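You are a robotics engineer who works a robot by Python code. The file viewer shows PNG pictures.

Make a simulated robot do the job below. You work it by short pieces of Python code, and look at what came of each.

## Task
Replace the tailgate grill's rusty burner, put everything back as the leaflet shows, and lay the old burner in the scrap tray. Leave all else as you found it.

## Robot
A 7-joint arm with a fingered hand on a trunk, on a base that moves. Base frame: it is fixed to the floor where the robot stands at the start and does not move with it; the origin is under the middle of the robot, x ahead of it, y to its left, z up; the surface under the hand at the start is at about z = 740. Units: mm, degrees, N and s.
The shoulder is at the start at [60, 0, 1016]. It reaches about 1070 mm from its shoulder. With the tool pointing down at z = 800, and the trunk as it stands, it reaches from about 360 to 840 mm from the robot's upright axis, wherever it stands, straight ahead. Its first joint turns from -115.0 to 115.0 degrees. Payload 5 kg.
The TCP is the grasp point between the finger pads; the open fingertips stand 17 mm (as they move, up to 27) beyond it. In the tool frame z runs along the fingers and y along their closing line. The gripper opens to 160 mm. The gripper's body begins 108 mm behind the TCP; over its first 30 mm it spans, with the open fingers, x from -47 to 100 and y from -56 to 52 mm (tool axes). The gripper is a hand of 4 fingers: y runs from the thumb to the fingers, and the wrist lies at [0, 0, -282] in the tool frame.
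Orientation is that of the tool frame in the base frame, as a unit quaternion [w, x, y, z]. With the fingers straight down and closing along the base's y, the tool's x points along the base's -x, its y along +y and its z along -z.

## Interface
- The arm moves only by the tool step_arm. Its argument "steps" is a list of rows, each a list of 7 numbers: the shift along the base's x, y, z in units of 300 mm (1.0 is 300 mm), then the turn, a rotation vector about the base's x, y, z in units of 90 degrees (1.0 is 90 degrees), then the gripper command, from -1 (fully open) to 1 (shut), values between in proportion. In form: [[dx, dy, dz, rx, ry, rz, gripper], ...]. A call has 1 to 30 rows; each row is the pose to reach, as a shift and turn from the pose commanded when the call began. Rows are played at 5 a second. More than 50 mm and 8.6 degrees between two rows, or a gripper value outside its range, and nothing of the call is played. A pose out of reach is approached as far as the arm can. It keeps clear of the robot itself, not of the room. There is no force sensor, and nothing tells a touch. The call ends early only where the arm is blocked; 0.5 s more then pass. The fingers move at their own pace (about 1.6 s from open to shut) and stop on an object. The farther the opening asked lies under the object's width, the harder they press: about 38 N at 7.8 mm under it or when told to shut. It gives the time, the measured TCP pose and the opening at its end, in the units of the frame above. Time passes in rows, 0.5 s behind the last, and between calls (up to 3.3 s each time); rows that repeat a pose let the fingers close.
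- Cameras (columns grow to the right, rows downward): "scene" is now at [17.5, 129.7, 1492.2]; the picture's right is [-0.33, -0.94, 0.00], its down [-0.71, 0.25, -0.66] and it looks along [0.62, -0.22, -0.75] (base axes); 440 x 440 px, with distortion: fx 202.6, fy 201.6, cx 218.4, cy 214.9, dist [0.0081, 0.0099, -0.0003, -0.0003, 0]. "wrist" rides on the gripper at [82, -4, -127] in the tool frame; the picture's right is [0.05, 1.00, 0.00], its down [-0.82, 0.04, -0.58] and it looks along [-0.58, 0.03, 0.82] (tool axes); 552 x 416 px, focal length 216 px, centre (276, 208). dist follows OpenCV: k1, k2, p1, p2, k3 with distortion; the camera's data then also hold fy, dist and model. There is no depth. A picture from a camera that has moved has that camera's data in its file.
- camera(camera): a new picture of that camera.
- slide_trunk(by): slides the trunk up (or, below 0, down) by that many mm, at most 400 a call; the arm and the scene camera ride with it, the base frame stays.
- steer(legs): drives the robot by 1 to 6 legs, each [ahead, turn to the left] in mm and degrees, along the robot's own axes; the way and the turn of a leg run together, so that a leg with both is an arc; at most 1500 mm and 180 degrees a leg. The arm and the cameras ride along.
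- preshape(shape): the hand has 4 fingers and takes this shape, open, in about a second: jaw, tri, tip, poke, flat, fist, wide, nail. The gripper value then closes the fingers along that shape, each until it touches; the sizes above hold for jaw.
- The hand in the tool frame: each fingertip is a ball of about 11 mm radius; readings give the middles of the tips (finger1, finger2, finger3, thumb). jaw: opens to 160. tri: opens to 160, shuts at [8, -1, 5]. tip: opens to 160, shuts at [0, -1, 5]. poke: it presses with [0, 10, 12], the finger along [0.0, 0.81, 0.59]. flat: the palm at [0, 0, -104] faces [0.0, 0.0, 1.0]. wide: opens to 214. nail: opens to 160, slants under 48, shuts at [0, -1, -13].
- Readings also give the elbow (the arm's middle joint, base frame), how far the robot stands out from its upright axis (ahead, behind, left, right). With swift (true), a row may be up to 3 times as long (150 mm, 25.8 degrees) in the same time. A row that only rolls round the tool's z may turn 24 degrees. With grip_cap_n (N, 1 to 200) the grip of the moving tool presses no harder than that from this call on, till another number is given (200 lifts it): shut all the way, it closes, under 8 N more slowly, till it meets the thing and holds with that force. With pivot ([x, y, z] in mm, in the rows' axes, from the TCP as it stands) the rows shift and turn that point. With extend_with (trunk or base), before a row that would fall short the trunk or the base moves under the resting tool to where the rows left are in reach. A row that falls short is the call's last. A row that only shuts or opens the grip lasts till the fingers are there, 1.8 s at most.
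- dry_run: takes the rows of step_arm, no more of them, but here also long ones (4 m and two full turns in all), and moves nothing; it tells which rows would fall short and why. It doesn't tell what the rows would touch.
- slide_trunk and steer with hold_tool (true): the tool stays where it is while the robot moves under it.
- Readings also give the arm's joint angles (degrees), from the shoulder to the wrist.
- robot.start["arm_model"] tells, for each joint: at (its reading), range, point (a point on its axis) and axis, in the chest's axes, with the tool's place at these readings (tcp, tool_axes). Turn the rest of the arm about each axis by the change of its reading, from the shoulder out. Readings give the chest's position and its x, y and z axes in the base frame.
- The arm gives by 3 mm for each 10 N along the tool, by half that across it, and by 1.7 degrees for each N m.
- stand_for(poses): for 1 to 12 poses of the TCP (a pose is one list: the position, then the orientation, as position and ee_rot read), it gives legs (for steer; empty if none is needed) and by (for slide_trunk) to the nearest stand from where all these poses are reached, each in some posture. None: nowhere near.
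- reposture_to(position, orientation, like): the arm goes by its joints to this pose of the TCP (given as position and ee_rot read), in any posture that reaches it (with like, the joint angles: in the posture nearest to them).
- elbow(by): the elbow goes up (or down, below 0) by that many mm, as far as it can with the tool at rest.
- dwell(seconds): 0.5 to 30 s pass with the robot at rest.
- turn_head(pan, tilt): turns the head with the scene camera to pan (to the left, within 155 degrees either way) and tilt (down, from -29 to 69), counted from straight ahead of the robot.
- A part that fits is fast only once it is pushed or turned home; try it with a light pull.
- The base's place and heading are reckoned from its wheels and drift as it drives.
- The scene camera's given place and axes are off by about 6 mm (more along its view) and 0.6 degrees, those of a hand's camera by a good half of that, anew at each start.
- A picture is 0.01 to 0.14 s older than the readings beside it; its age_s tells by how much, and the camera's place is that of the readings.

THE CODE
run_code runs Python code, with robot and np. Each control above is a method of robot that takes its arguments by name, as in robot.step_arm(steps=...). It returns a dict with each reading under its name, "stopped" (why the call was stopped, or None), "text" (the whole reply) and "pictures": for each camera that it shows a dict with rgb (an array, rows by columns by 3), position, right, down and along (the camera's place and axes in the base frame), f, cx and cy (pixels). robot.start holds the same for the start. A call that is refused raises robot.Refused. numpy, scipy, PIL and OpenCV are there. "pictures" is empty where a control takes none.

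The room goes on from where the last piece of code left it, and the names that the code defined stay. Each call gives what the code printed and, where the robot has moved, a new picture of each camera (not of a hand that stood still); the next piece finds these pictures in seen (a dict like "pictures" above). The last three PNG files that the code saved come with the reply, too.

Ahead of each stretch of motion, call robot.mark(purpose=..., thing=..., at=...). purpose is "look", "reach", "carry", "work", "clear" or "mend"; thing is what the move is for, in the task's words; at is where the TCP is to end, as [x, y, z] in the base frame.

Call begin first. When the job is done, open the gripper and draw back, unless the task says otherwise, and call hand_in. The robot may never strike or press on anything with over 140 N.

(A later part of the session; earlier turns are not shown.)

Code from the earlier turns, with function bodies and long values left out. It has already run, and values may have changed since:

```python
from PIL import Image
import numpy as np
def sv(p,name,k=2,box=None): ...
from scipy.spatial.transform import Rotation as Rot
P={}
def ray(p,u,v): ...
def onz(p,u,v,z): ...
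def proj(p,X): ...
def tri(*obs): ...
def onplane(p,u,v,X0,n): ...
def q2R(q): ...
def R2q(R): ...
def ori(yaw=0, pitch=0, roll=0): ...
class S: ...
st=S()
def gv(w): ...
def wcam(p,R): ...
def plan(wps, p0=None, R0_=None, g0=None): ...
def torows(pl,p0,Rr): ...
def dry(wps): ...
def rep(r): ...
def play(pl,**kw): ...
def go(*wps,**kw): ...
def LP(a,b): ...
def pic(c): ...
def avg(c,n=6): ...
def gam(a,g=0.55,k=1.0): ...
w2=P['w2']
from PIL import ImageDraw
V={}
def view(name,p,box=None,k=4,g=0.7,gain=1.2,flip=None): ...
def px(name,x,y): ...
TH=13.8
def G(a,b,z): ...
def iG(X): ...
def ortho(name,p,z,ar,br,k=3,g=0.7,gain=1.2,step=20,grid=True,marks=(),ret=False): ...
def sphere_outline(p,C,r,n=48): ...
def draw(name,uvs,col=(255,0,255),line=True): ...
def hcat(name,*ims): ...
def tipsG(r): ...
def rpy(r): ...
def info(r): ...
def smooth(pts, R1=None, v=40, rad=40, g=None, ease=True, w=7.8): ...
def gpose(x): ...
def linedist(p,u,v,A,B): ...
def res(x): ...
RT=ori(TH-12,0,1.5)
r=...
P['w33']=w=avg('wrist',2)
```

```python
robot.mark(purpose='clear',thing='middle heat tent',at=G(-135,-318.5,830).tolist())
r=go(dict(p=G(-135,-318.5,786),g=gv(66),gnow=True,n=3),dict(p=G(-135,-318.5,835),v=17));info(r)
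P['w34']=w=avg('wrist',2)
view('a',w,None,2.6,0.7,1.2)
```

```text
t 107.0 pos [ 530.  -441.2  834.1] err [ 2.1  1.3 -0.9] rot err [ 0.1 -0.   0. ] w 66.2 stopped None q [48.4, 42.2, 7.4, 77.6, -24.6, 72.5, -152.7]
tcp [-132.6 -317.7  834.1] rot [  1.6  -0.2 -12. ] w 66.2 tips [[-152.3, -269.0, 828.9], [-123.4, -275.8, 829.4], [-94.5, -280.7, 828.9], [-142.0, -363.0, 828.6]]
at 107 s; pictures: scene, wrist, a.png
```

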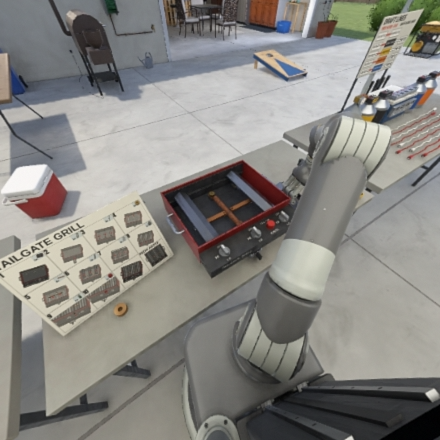

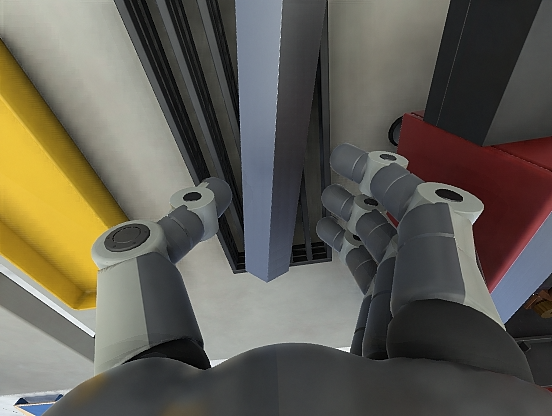

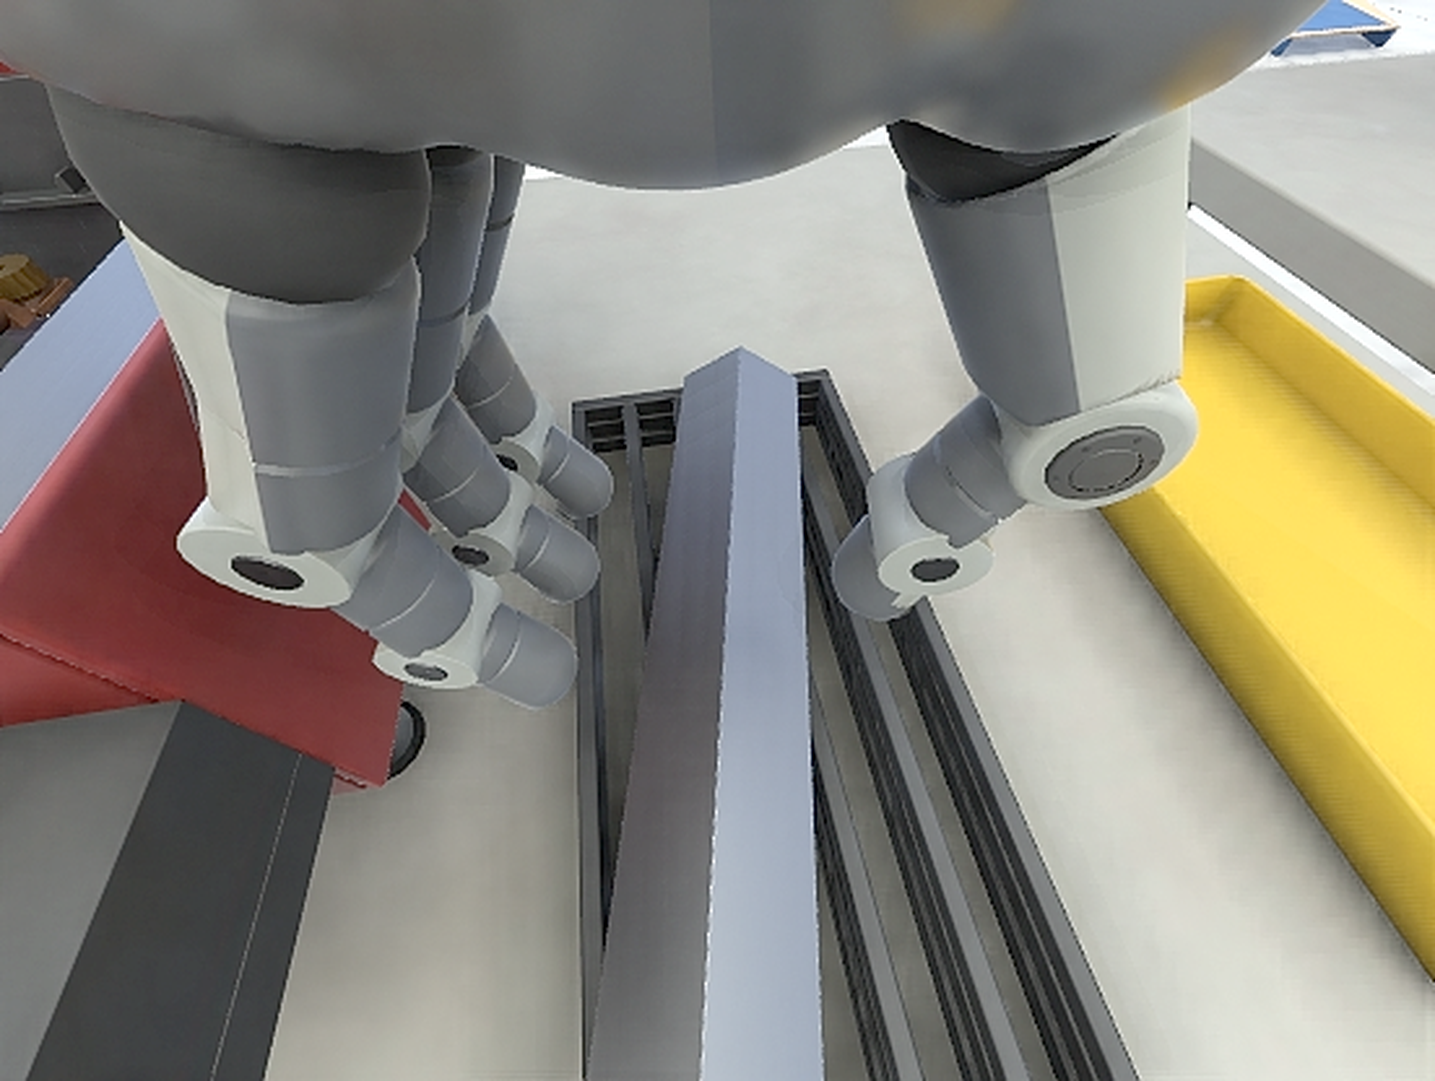

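```python
robot.mark(purpose='reach',thing='right crossover tube',at=G(-35,-60,830).tolist())
pl=smooth([G(-135,-318.5,950),G(-60,-40,945),G(-45,-20,905)],R1=ori(TH,0,0),v=44,rad=50,g=gv(100))
r=play(pl);info(r)
P['w35']=w=avg('wrist',3);print(iG(w['position']))
view('a',w,(120,80,450,416),4.2,0.6,1.4)
ortho('b',w,822,(-165,165),(-140,140),k=4,g=0.6,gain=1.4)
```

```text
t 109.8 pos [ 546.5 -130.6  901.8] err [ 2.4  0.6 -3.2] rot err [-0.2 -0.  -0.4] w 98.1 stopped None q [29.0, 18.4, 16.6, 106.3, -24.5, 65.8, -130.9]
tcp [-42.5 -20.  901.8] rot [-0.2  0.  -0.4] w 98.1 tips [[-72.5, 40.2, 894.5], [-42.4, 39.7, 894.8], [-12.0, 39.9, 895.7], [-43.1, -82.4, 898.5]]
[-124.2  -23.8 1028.8]
at 110 s; pictures: scene, wrist, a.png, b.png
```

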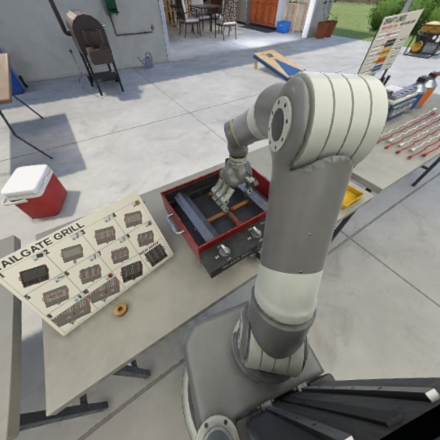

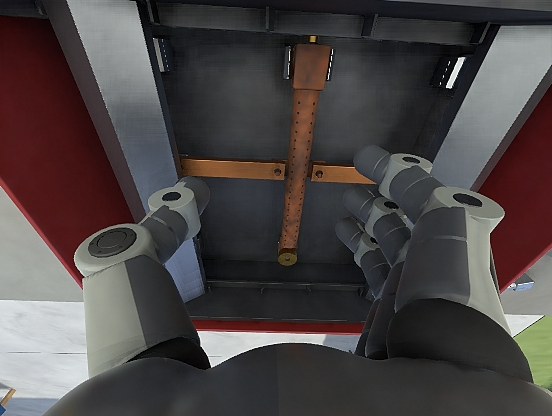

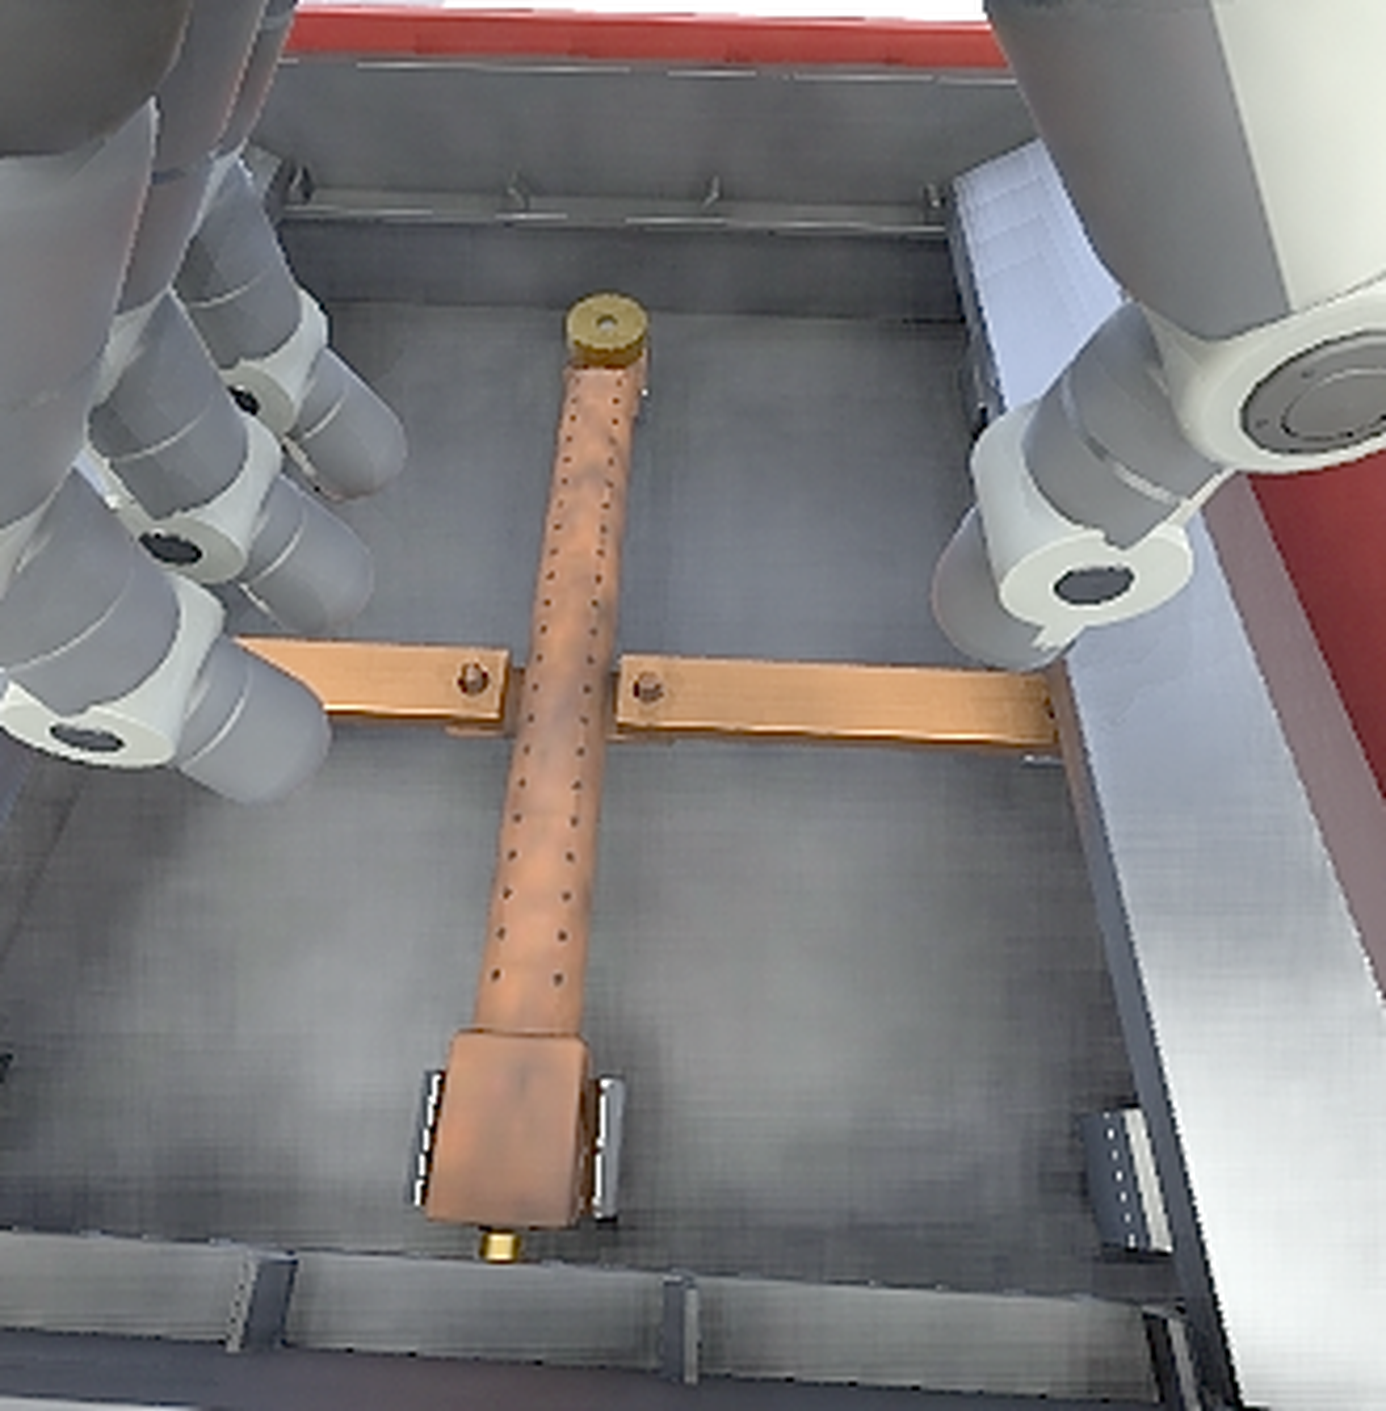

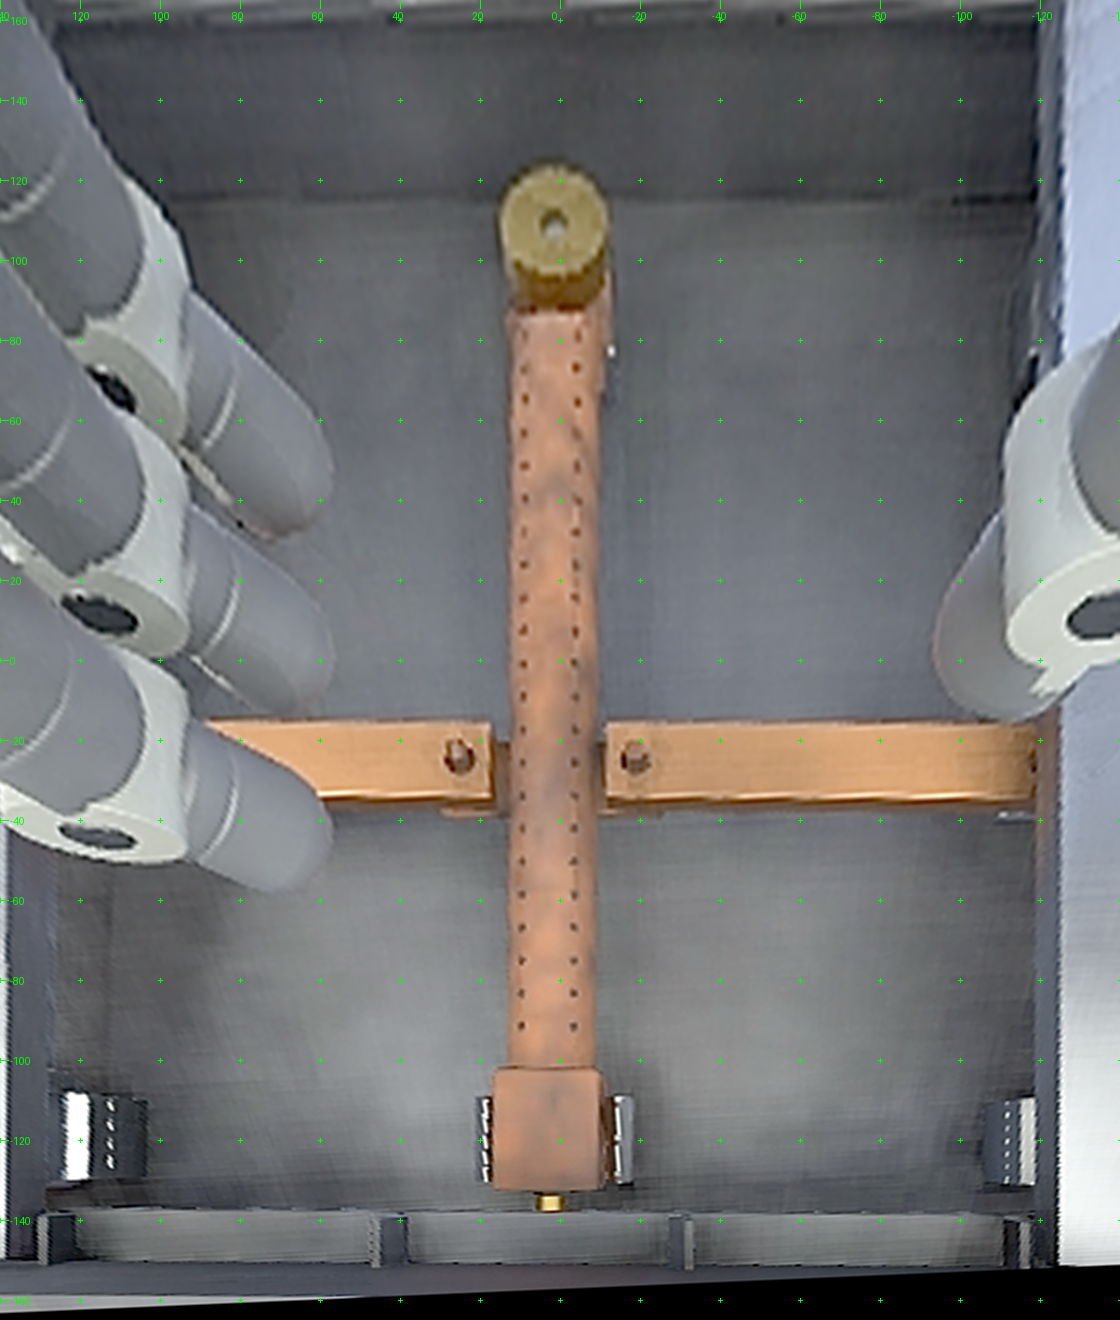

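```python
def crop(p,X,hw=22,k=16,g=0.6,gain=1.6,name=None):
    uv=proj(p,X)[0];H,W=p['rgb'].shape[:2]
    c=np.array([W,H])-uv if W==552 else uv
    box=(int(c[0]-hw),int(c[1]-hw),int(c[0]-hw)+2*hw,int(c[1]-hw)+2*hw)
    view(name,p,box,k,g,gain);return Image.open(name+'.png').copy()
def montage(out,items,cols=3,hw=16,k=15,g=0.6,gain=1.6):
    ims=[crop(P[n] if isinstance(n,str) else n,X,hw,k,g,gain,name='tmp_m%d'%i) for i,(n,X) in enumerate(items)]
    s_=2*hw*k;rows=(len(ims)+cols-1)//cols;o=Image.new('RGB',(cols*s_,rows*s_))
    for i,im in enumerate(ims):
        o.paste(im,((i%cols)*s_,(i//cols)*s_));ImageDraw.Draw(o).text(((i%cols)*s_+4,(i//cols)*s_+4),str(i),fill=(0,255,0))
    import os
    for i in range(len(ims)): os.remove('tmp_m%d.png'%i)
    o.save(out+'.png');V[out]=('m',cols,s_,[V['tmp_m%d'%i] for i in range(len(ims))])
_px=px
def px(name,x,y):
    if isinstance(V[name][0],str):
        _,cols,s_,vs=V[name];i=int(y//s_)*cols+int(x//s_);V['_t']=vs[i];return _px('_t',x%s_,y%s_)
    return _px(name,x,y)
montage('a',[('w35',G(-30,-19,832)),('w35',G(-30,23,832)),('w31',G(-30,-114,832)),('w27',G(-30,-114,832)),('w31',G(-30,118,832)),('w24',G(-30,118,832))])
montage('b',[('w35',G(100,1,832)),('w34',G(100,1,825)),('w27',G(100,-137,825)),('w35',G(-120,1,825)),('w30',G(-120,130,815)),('w24',G(-110,130,815))],hw=24,k=10)
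```

```text
at 110 s; pictures: a.png, b.png
```

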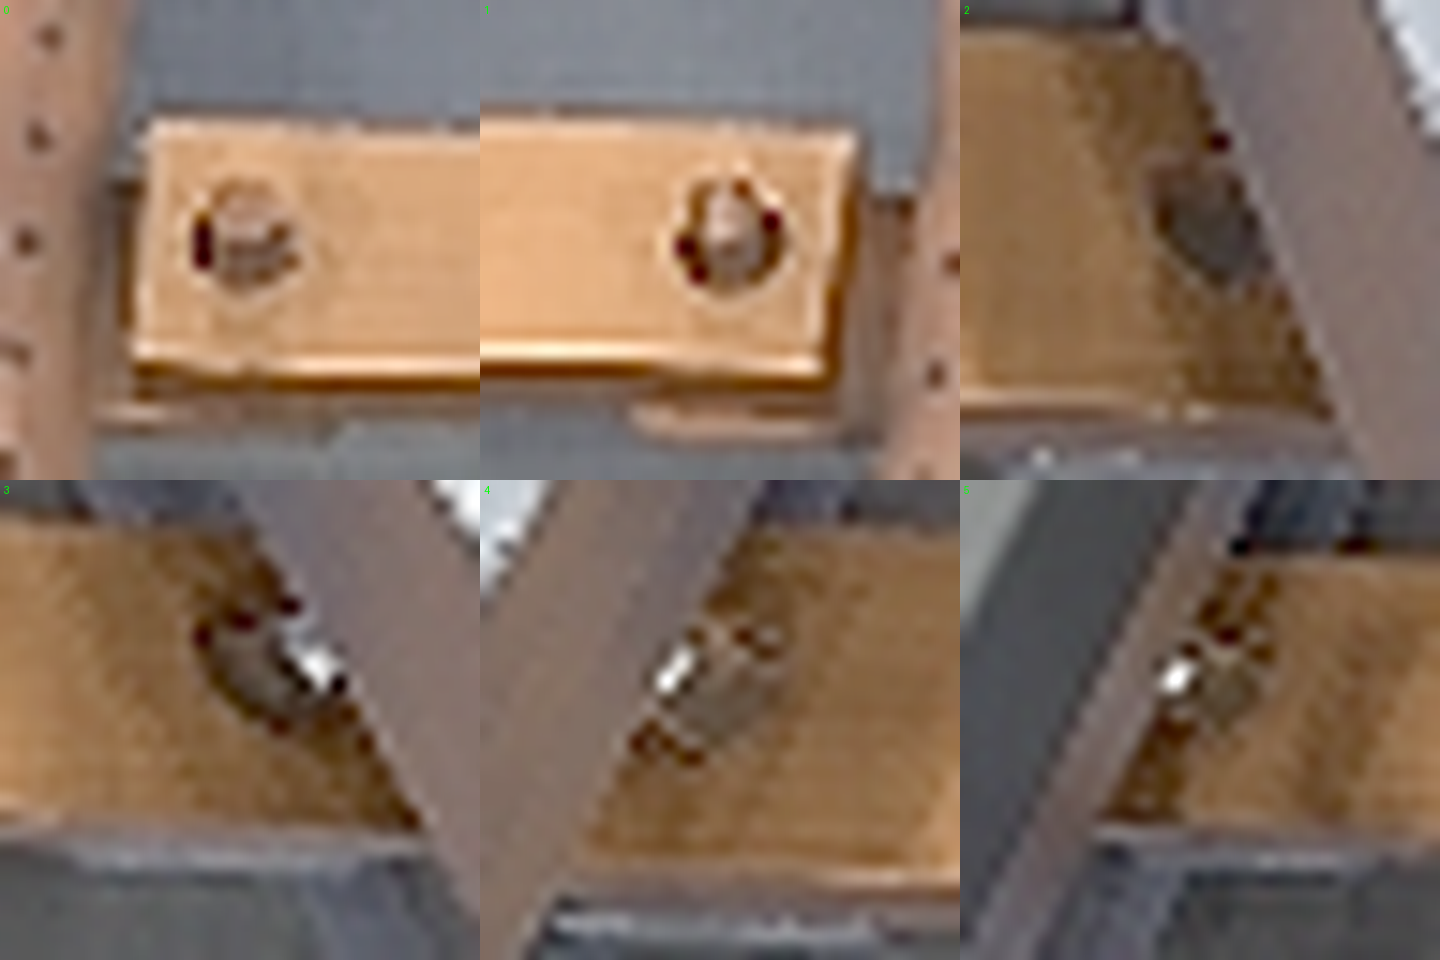

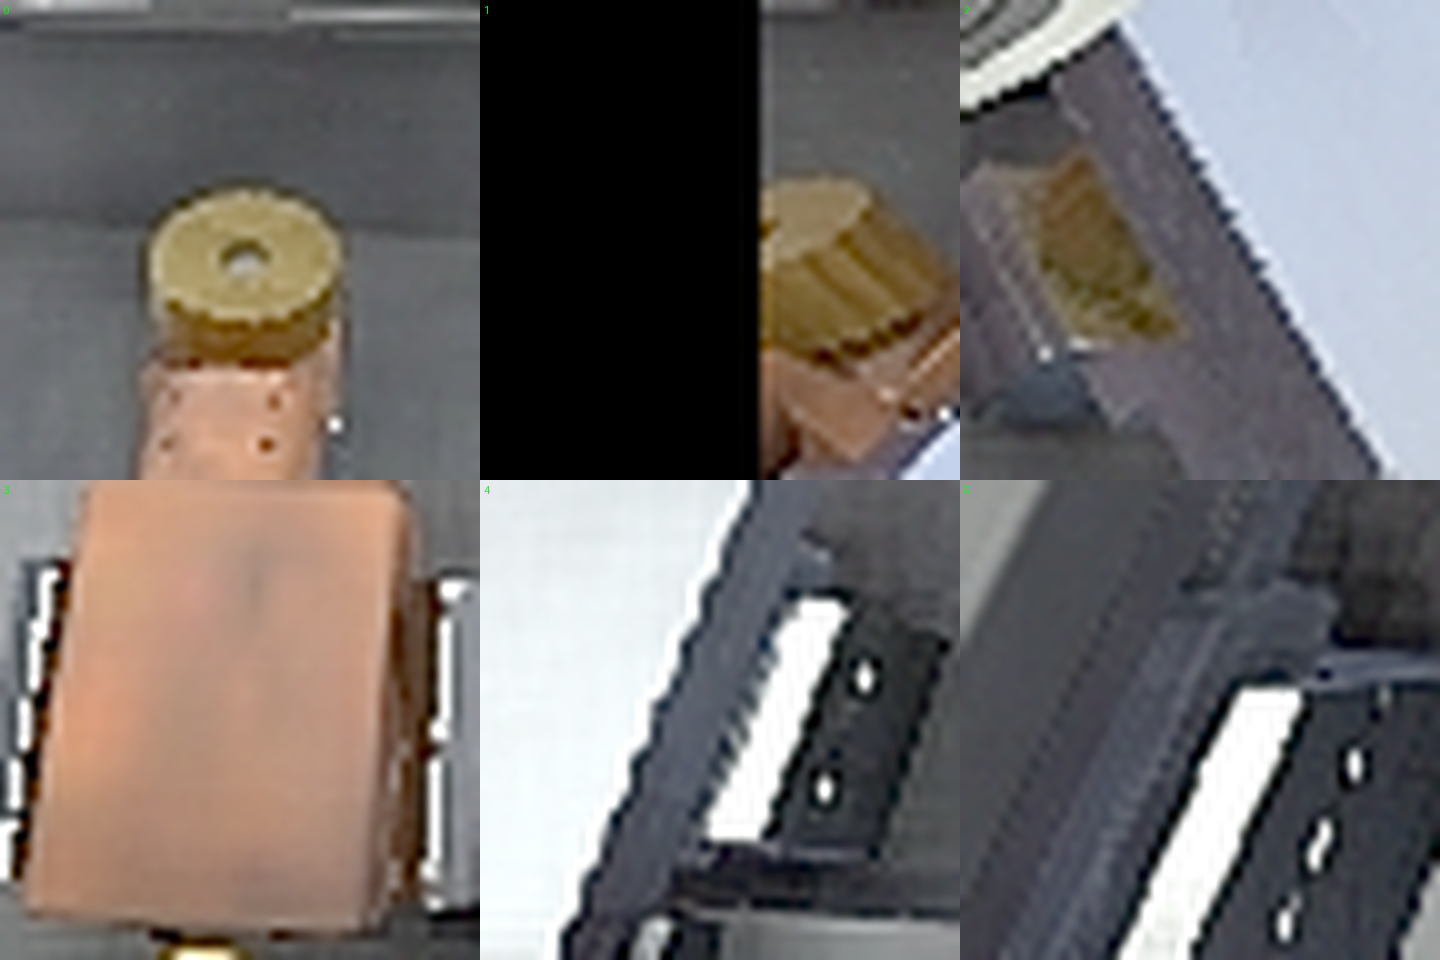

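```python
X,e_=tri(px('a',1215,225),px('a',265,675));print('R outer hole',iG(X),e_)
X,e_=tri(px('a',712,700),px('a',1220,690));print('L outer hole',iG(X),e_)
X,e_=tri(px('b',245,255),px('b',762,228));print('nut top',iG(X),e_)
RS=ori(TH-90,0,0)
for a,b in [(-203,367),(-200,400),(-268,570),(-262,500),(-200,640),(250,100),(250,200)]:
    print((a,b),dry([dict(p=G(-60,150,950),R=ori(TH-45)),dict(p=G(a,b,900),R=RS),dict(p=G(a,b,757))]).split('\n')[0])
im=ortho('a',P['s6'],740,(-340,120),(180,780),k=2.2,step=40,g=1,gain=1)
im=ortho('b',w2,740,(-200,420),(180,780),k=2,step=40,g=1,gain=1)
```

```text
R outer hole [ -28.6 -114.3  833.8] [1.1, 1.1]
L outer hole [-25.4 127.3 822. ] [0.1, 0.1]
nut top [108.1   1.3 823.3] [0.1, 0.1]
(-203, 367) every row is in reach
(-200, 400) every row is in reach
(-268, 570) every row is in reach
(-262, 500) every row is in reach
(-200, 640) every row is in reach
(250, 100) every row is in reach
(250, 200) every row is in reach
at 110 s; pictures: scene, wrist, a.png, b.png
```

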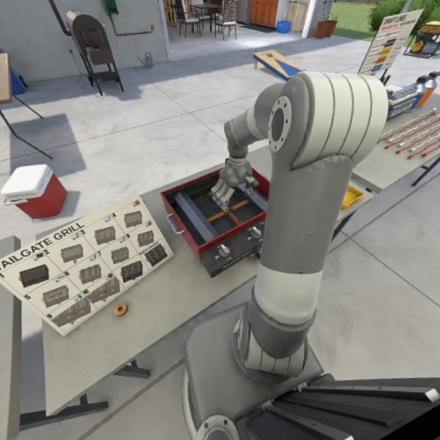

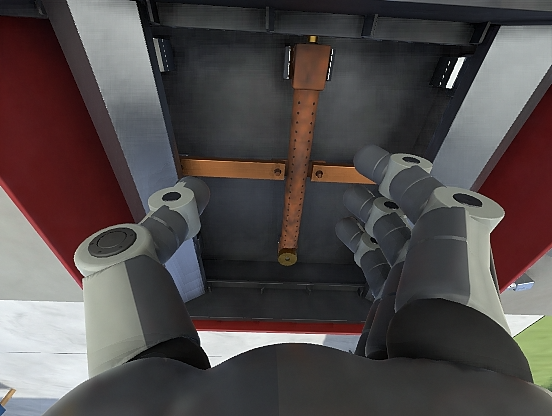

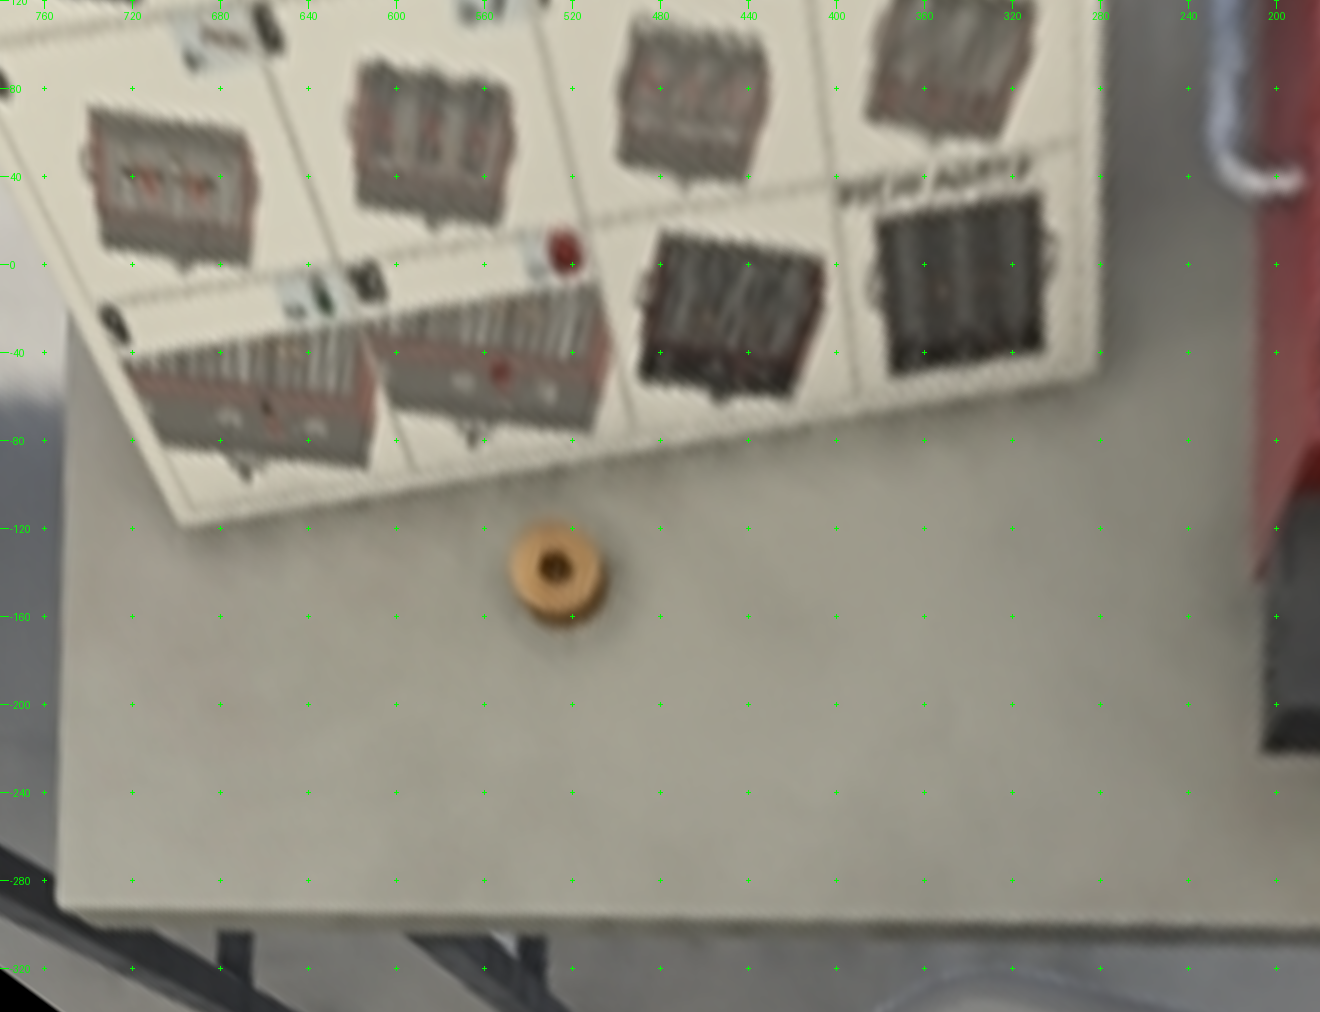

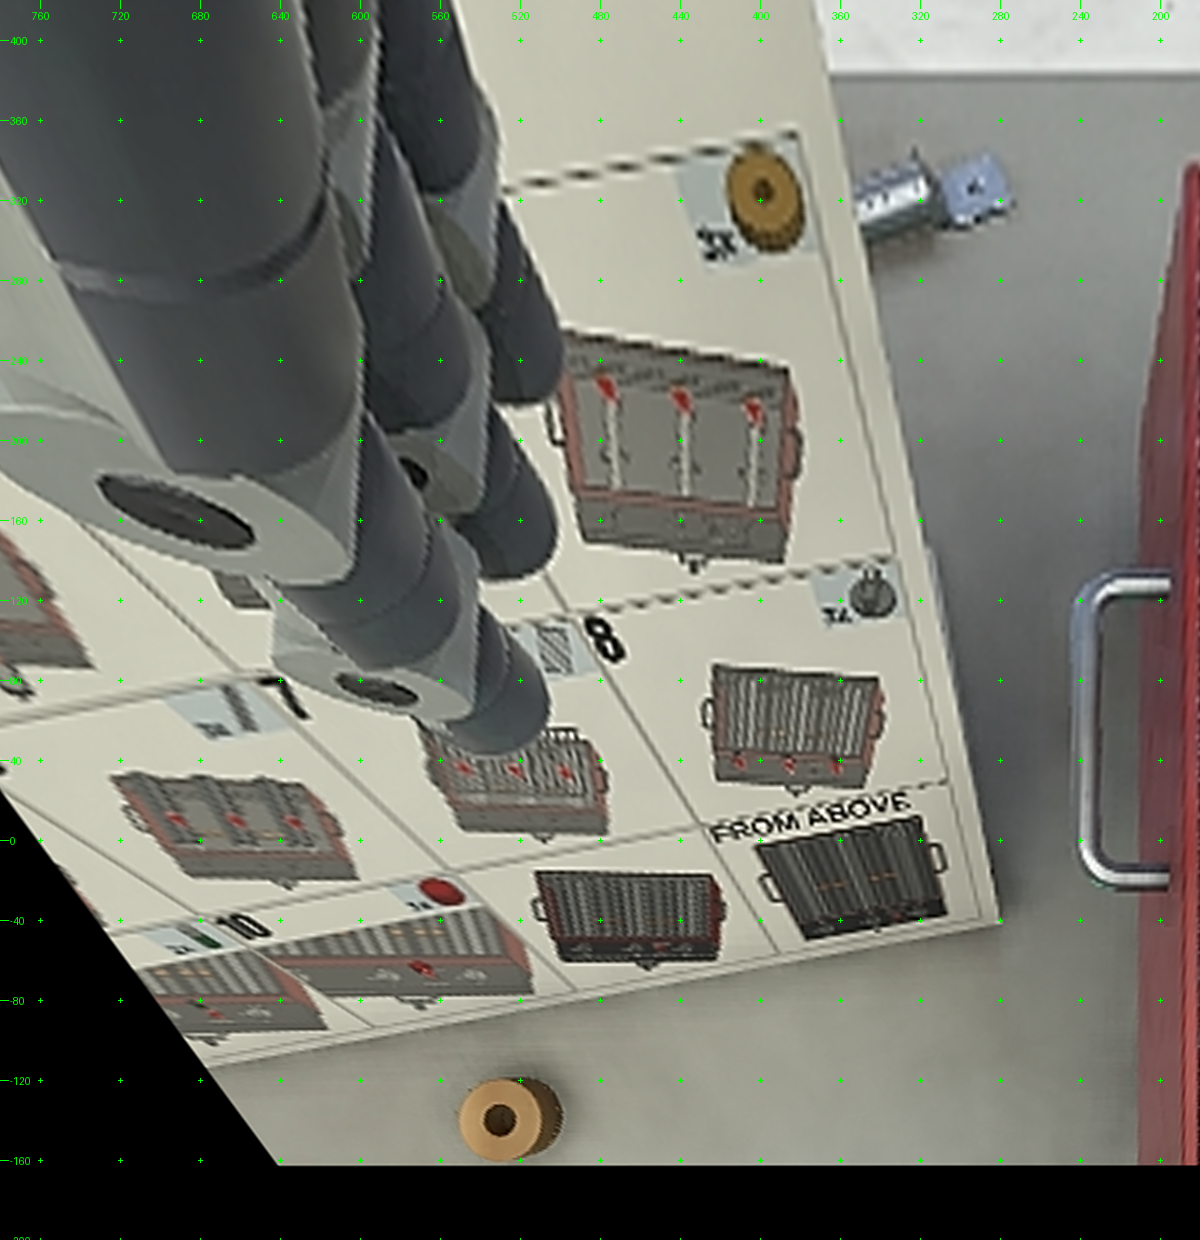

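```python
def path(pts,Rs=None,v=42,rad=45,g=None,w=7.9,slow_end=True,slow_start=True):
    # rounded polyline; Rs: orientation at each of pts (None keeps the last); rows limited in both shift and turn
    Pn=[st.p]+[np.array(q,float) for q in pts];Rn=[st.R]
    for i in range(len(pts)): Rn.append(Rs[i] if Rs and Rs[i] is not None else Rn[-1])
    N=len(Pn);S_=[];U=[]
    def seg(A,B,ua,ub,n=20):
        for t in np.linspace(0,1,n,endpoint=False): S_.append(A+(B-A)*t);U.append(ua+(ub-ua)*t)
    cur,uc=Pn[0],0.
    for i in range(1,N-1):
        a,b,c=Pn[i-1],Pn[i],Pn[i+1];la,lc=np.linalg.norm(a-b),np.linalg.norm(c-b);d=min(rad,la*0.5,lc*0.5)
        A=b+(a-b)/la*d;C=b+(c-b)/lc*d;ua,ub=i-d/la,i+d/lc
        seg(cur,A,uc,ua)
        for t in np.linspace(0,1,20,endpoint=False): S_.append((1-t)**2*A+2*t*(1-t)*b+t*t*C);U.append((1-t)**2*ua+2*t*(1-t)*i+t*t*ub)
        cur,uc=C,ub
    seg(cur,Pn[-1],uc,N-1);S_.append(Pn[-1]);U.append(N-1.)
    S_=np.array(S_);U=np.array(U)
    def Rat(u):
        i=min(int(u),N-2);return Rot.from_rotvec((Rn[i+1]*Rn[i].inv()).as_rotvec()*(u-i))*Rn[i]
    RR=[Rat(u) for u in U]
    c=np.r_[0,np.cumsum([max(np.linalg.norm(S_[i+1]-S_[i])/v,np.degrees((RR[i+1]*RR[i].inv()).magnitude())/w,1e-9) for i in range(len(U)-1)])]
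    h=[0.35,0.7] if slow_start else [];tl=[0.65,0.35,0.15] if slow_end else []
    wt=np.array(h+[1.]*max(0,int(np.ceil(c[-1]-sum(h)-sum(tl))))+tl);tt=np.cumsum(wt)/wt.sum()*c[-1]
    return [(np.array([np.interp(t,c,S_[:,k]) for k in range(3)]),Rat(np.interp(t,c,U)),st.g if g is None else g) for t in tt]
robot.mark(purpose='reach',thing='right heat tent',at=G(0,-136.5,859.5).tolist())
r=play(path([G(-20,-70,925),G(0,-136,925),G(0,-136,886)],g=gv(63),v=28,rad=25));info(r)
P['w36']=w=avg('wrist',2);print(iG(w['position']))
ortho('b',w,857.5,(-110,170),(-240,-40),k=4,g=0.6,gain=1.4)
```

```text
t 111.9 pos [ 615.5 -233.7  885.3] err [ 0.1 -0.6 -0.7] rot err [-0.2 -0.  -0.4] w 62.6 stopped None q [32.4, 32.7, 13.7, 86.8, -28.7, 72.4, -140.4]
tcp [  -0.1 -136.6  885.3] rot [-0.2  0.  -0.4] w 62.6 tips [[-30.0, -94.0, 878.0], [0.6, -94.6, 878.0], [29.6, -94.7, 878.8], [-0.4, -181.0, 880.6]]
[ -79.5 -140.4 1011.5]
at 112 s; pictures: scene, wrist, b.png
```

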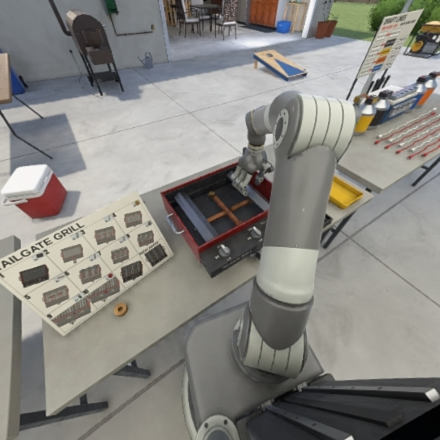

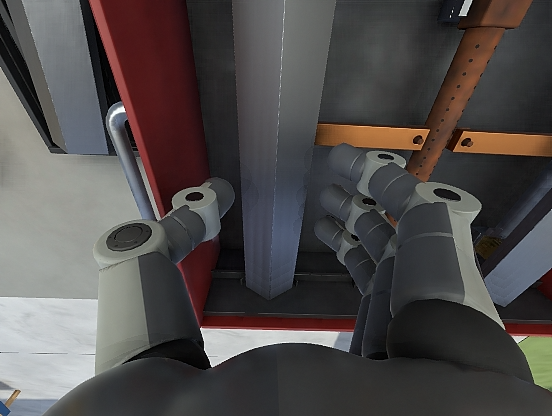

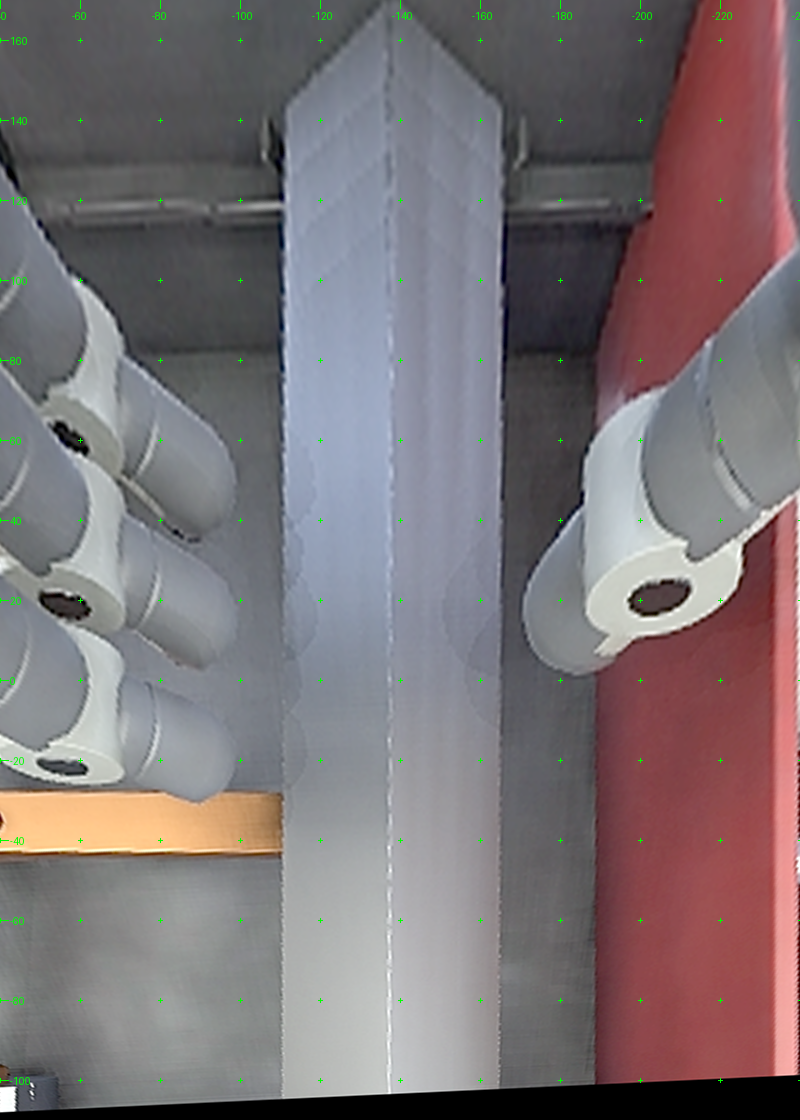

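```python
r=go(dict(p=G(0,-136,868),v=10),dict(p=G(0,-136,860.3),R=ori(TH,0,0.6),n=2));info(r)
r=go(dict(g=1.0),dict(n=1));info(r)
if 47<r['gripper_width']<55:
    robot.mark(purpose='carry',thing='right heat tent',at=G(-262,585,759).tolist())
    r=go(dict(p=G(1,-136,865),n=2),dict(p=G(1,-136,885),v=7),dict(p=G(1,-136,926),v=14));info(r)
P['w37']=w=avg('wrist',2)
view('a',w,None,2.2,0.6,1.4)
```

```text
t 113.2 pos [ 616.5 -232.2  862.8] err [1.1 0.9 2.5] rot err [-0.2 -0.2 -0.1] w 62.2 stopped None q [32.6, 34.3, 13.8, 87.9, -27.7, 69.3, -139.3]
tcp [   1.2 -135.4  862.8] rot [ 0.3 -0.2 -0.1] w 62.2 tips [[-28.8, -92.8, 855.9], [1.8, -93.3, 855.9], [30.8, -93.3, 856.8], [1.1, -179.8, 857.6]]
t 114.6 pos [ 616.  -232.7  862. ] err [0.6 0.4 1.7] rot err [-0.2 -0.2 -0.1] w 49.7 stopped None q [32.6, 34.4, 13.8, 87.8, -27.7, 69.3, -139.4]
tcp [   0.6 -135.8  862. ] rot [ 0.3 -0.2 -0.1] w 49.7 tips [[-29.5, -103.9, 855.1], [0.6, -104.2, 856.6], [30.4, -103.5, 855.9], [0.7, -177.2, 858.0]]
t 116.6 pos [ 618.3 -233.5  926.9] err [ 1.9 -0.7  0.9] rot err [-0.   0.   0.2] w 49.6 stopped None q [32.8, 31.0, 14.1, 83.0, -29.8, 79.4, -144.2]
tcp [   2.7 -137.1  926.9] rot [0.6 0.  0.2] w 49.6 tips [[-27.6, -105.3, 920.2], [2.5, -105.5, 921.6], [32.3, -104.6, 920.8], [3.0, -178.6, 922.7]]
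at 117 s; pictures: scene, wrist, a.png
```

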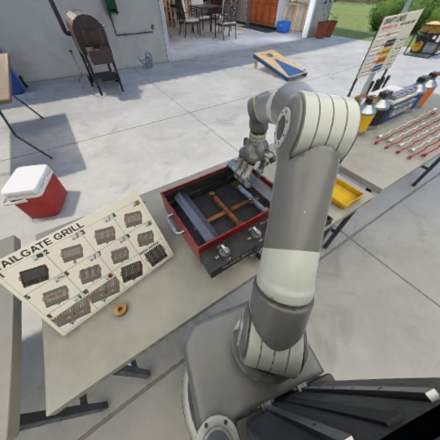

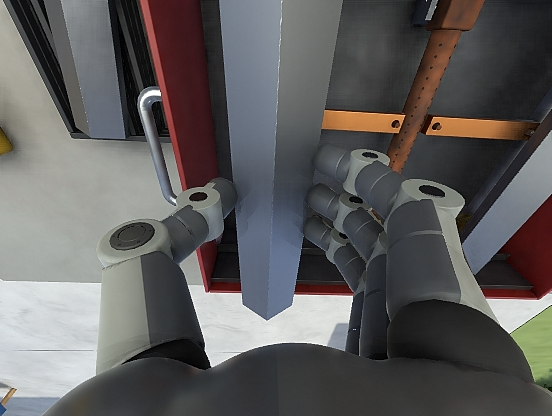

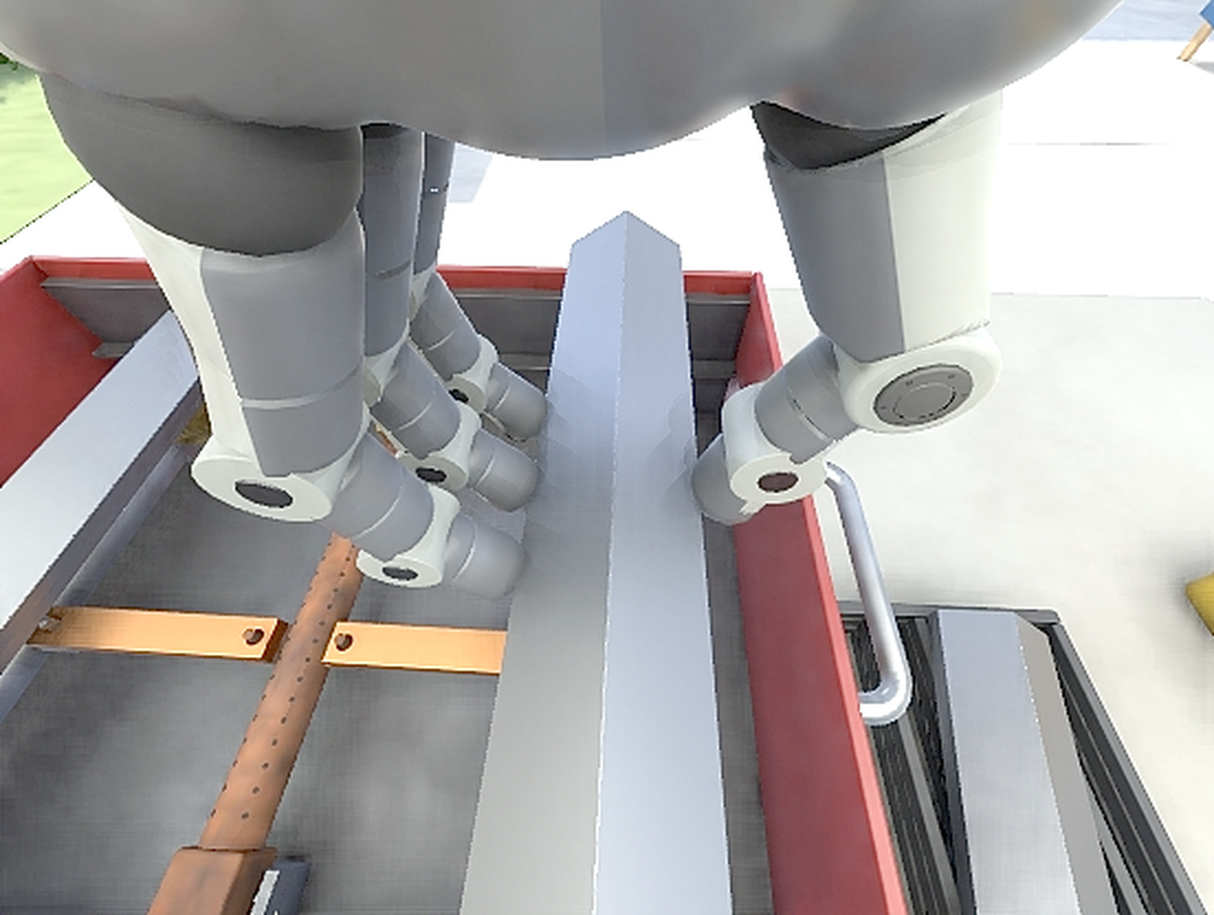

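```python
RS=ori(TH-90,0,0.6)
pl=path([G(-10,-100,955),G(-120,150,955),G(-240,430,920),G(-256,585,850),G(-256,585,785)],Rs=[ori(TH-3,0,0.6),ori(TH-80,0,0.6),RS,None,None],v=42)
print(len(pl))
def drypl(pl):
    idx=np.unique(np.linspace(0,len(pl)-1,min(len(pl),30)).round().astype(int))
    return robot.dry_run(steps=torows([pl[i] for i in idx],st.p,st.R))['text'].split('\n')[0]
d=drypl(pl);print(d)
if d.startswith('every'):
    r=play(pl);info(r)
    P['w38']=w=avg('wrist',2)
    view('a',w,None,2.2,0.8,1.1)
```

```text
27
every row is in reach
t 122.4 pos [197.3 404.9 785.2] err [ 2.5 -1.1  0.2] rot err [-0.3  0.2  0. ] w 49.6 stopped None q [-30.7, 27.3, 46.7, 125.0, -44.0, 46.5, 73.6]
tcp [-253.9  583.3  785.2] rot [  0.1  -0.4 -90. ] w 49.6 tips [[-221.5, 613.3, 779.0], [-223.6, 583.2, 779.0], [-222.8, 553.5, 779.5], [-295.4, 583.1, 781.2]]
at 122 s; pictures: scene, wrist, a.png
```

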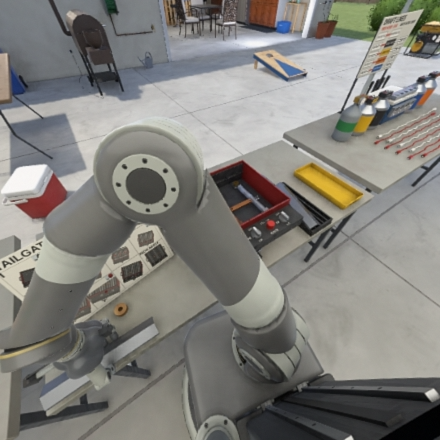

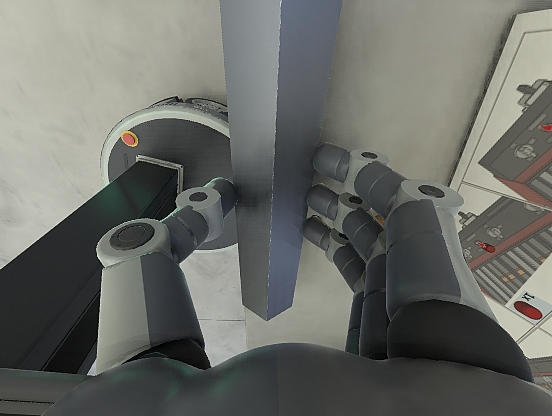

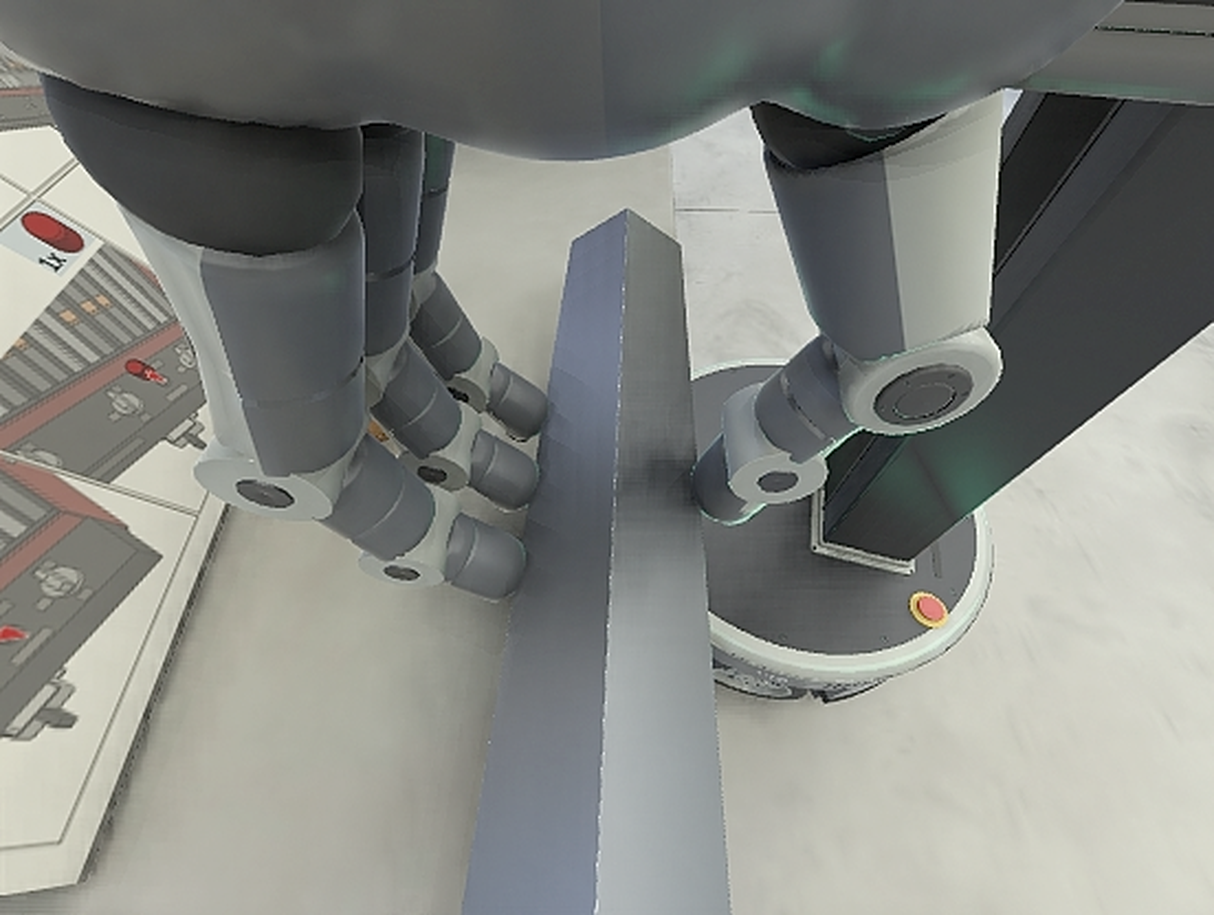

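```python
for xy in [(671,160),(676,230),(78,883)]: print(iG(onz(*px('a',*xy),740)))
P['s7']=avg('scene',4)
ortho('a',P['s7'],740,(-340,420),(-800,300),k=1.3,step=50,g=1,gain=1)
```

```text
[-287.9  248.7  740. ]
[-288.5  353.7  740. ]
[-114.9  693.6  740. ]
at 122 s; pictures: a.png
```

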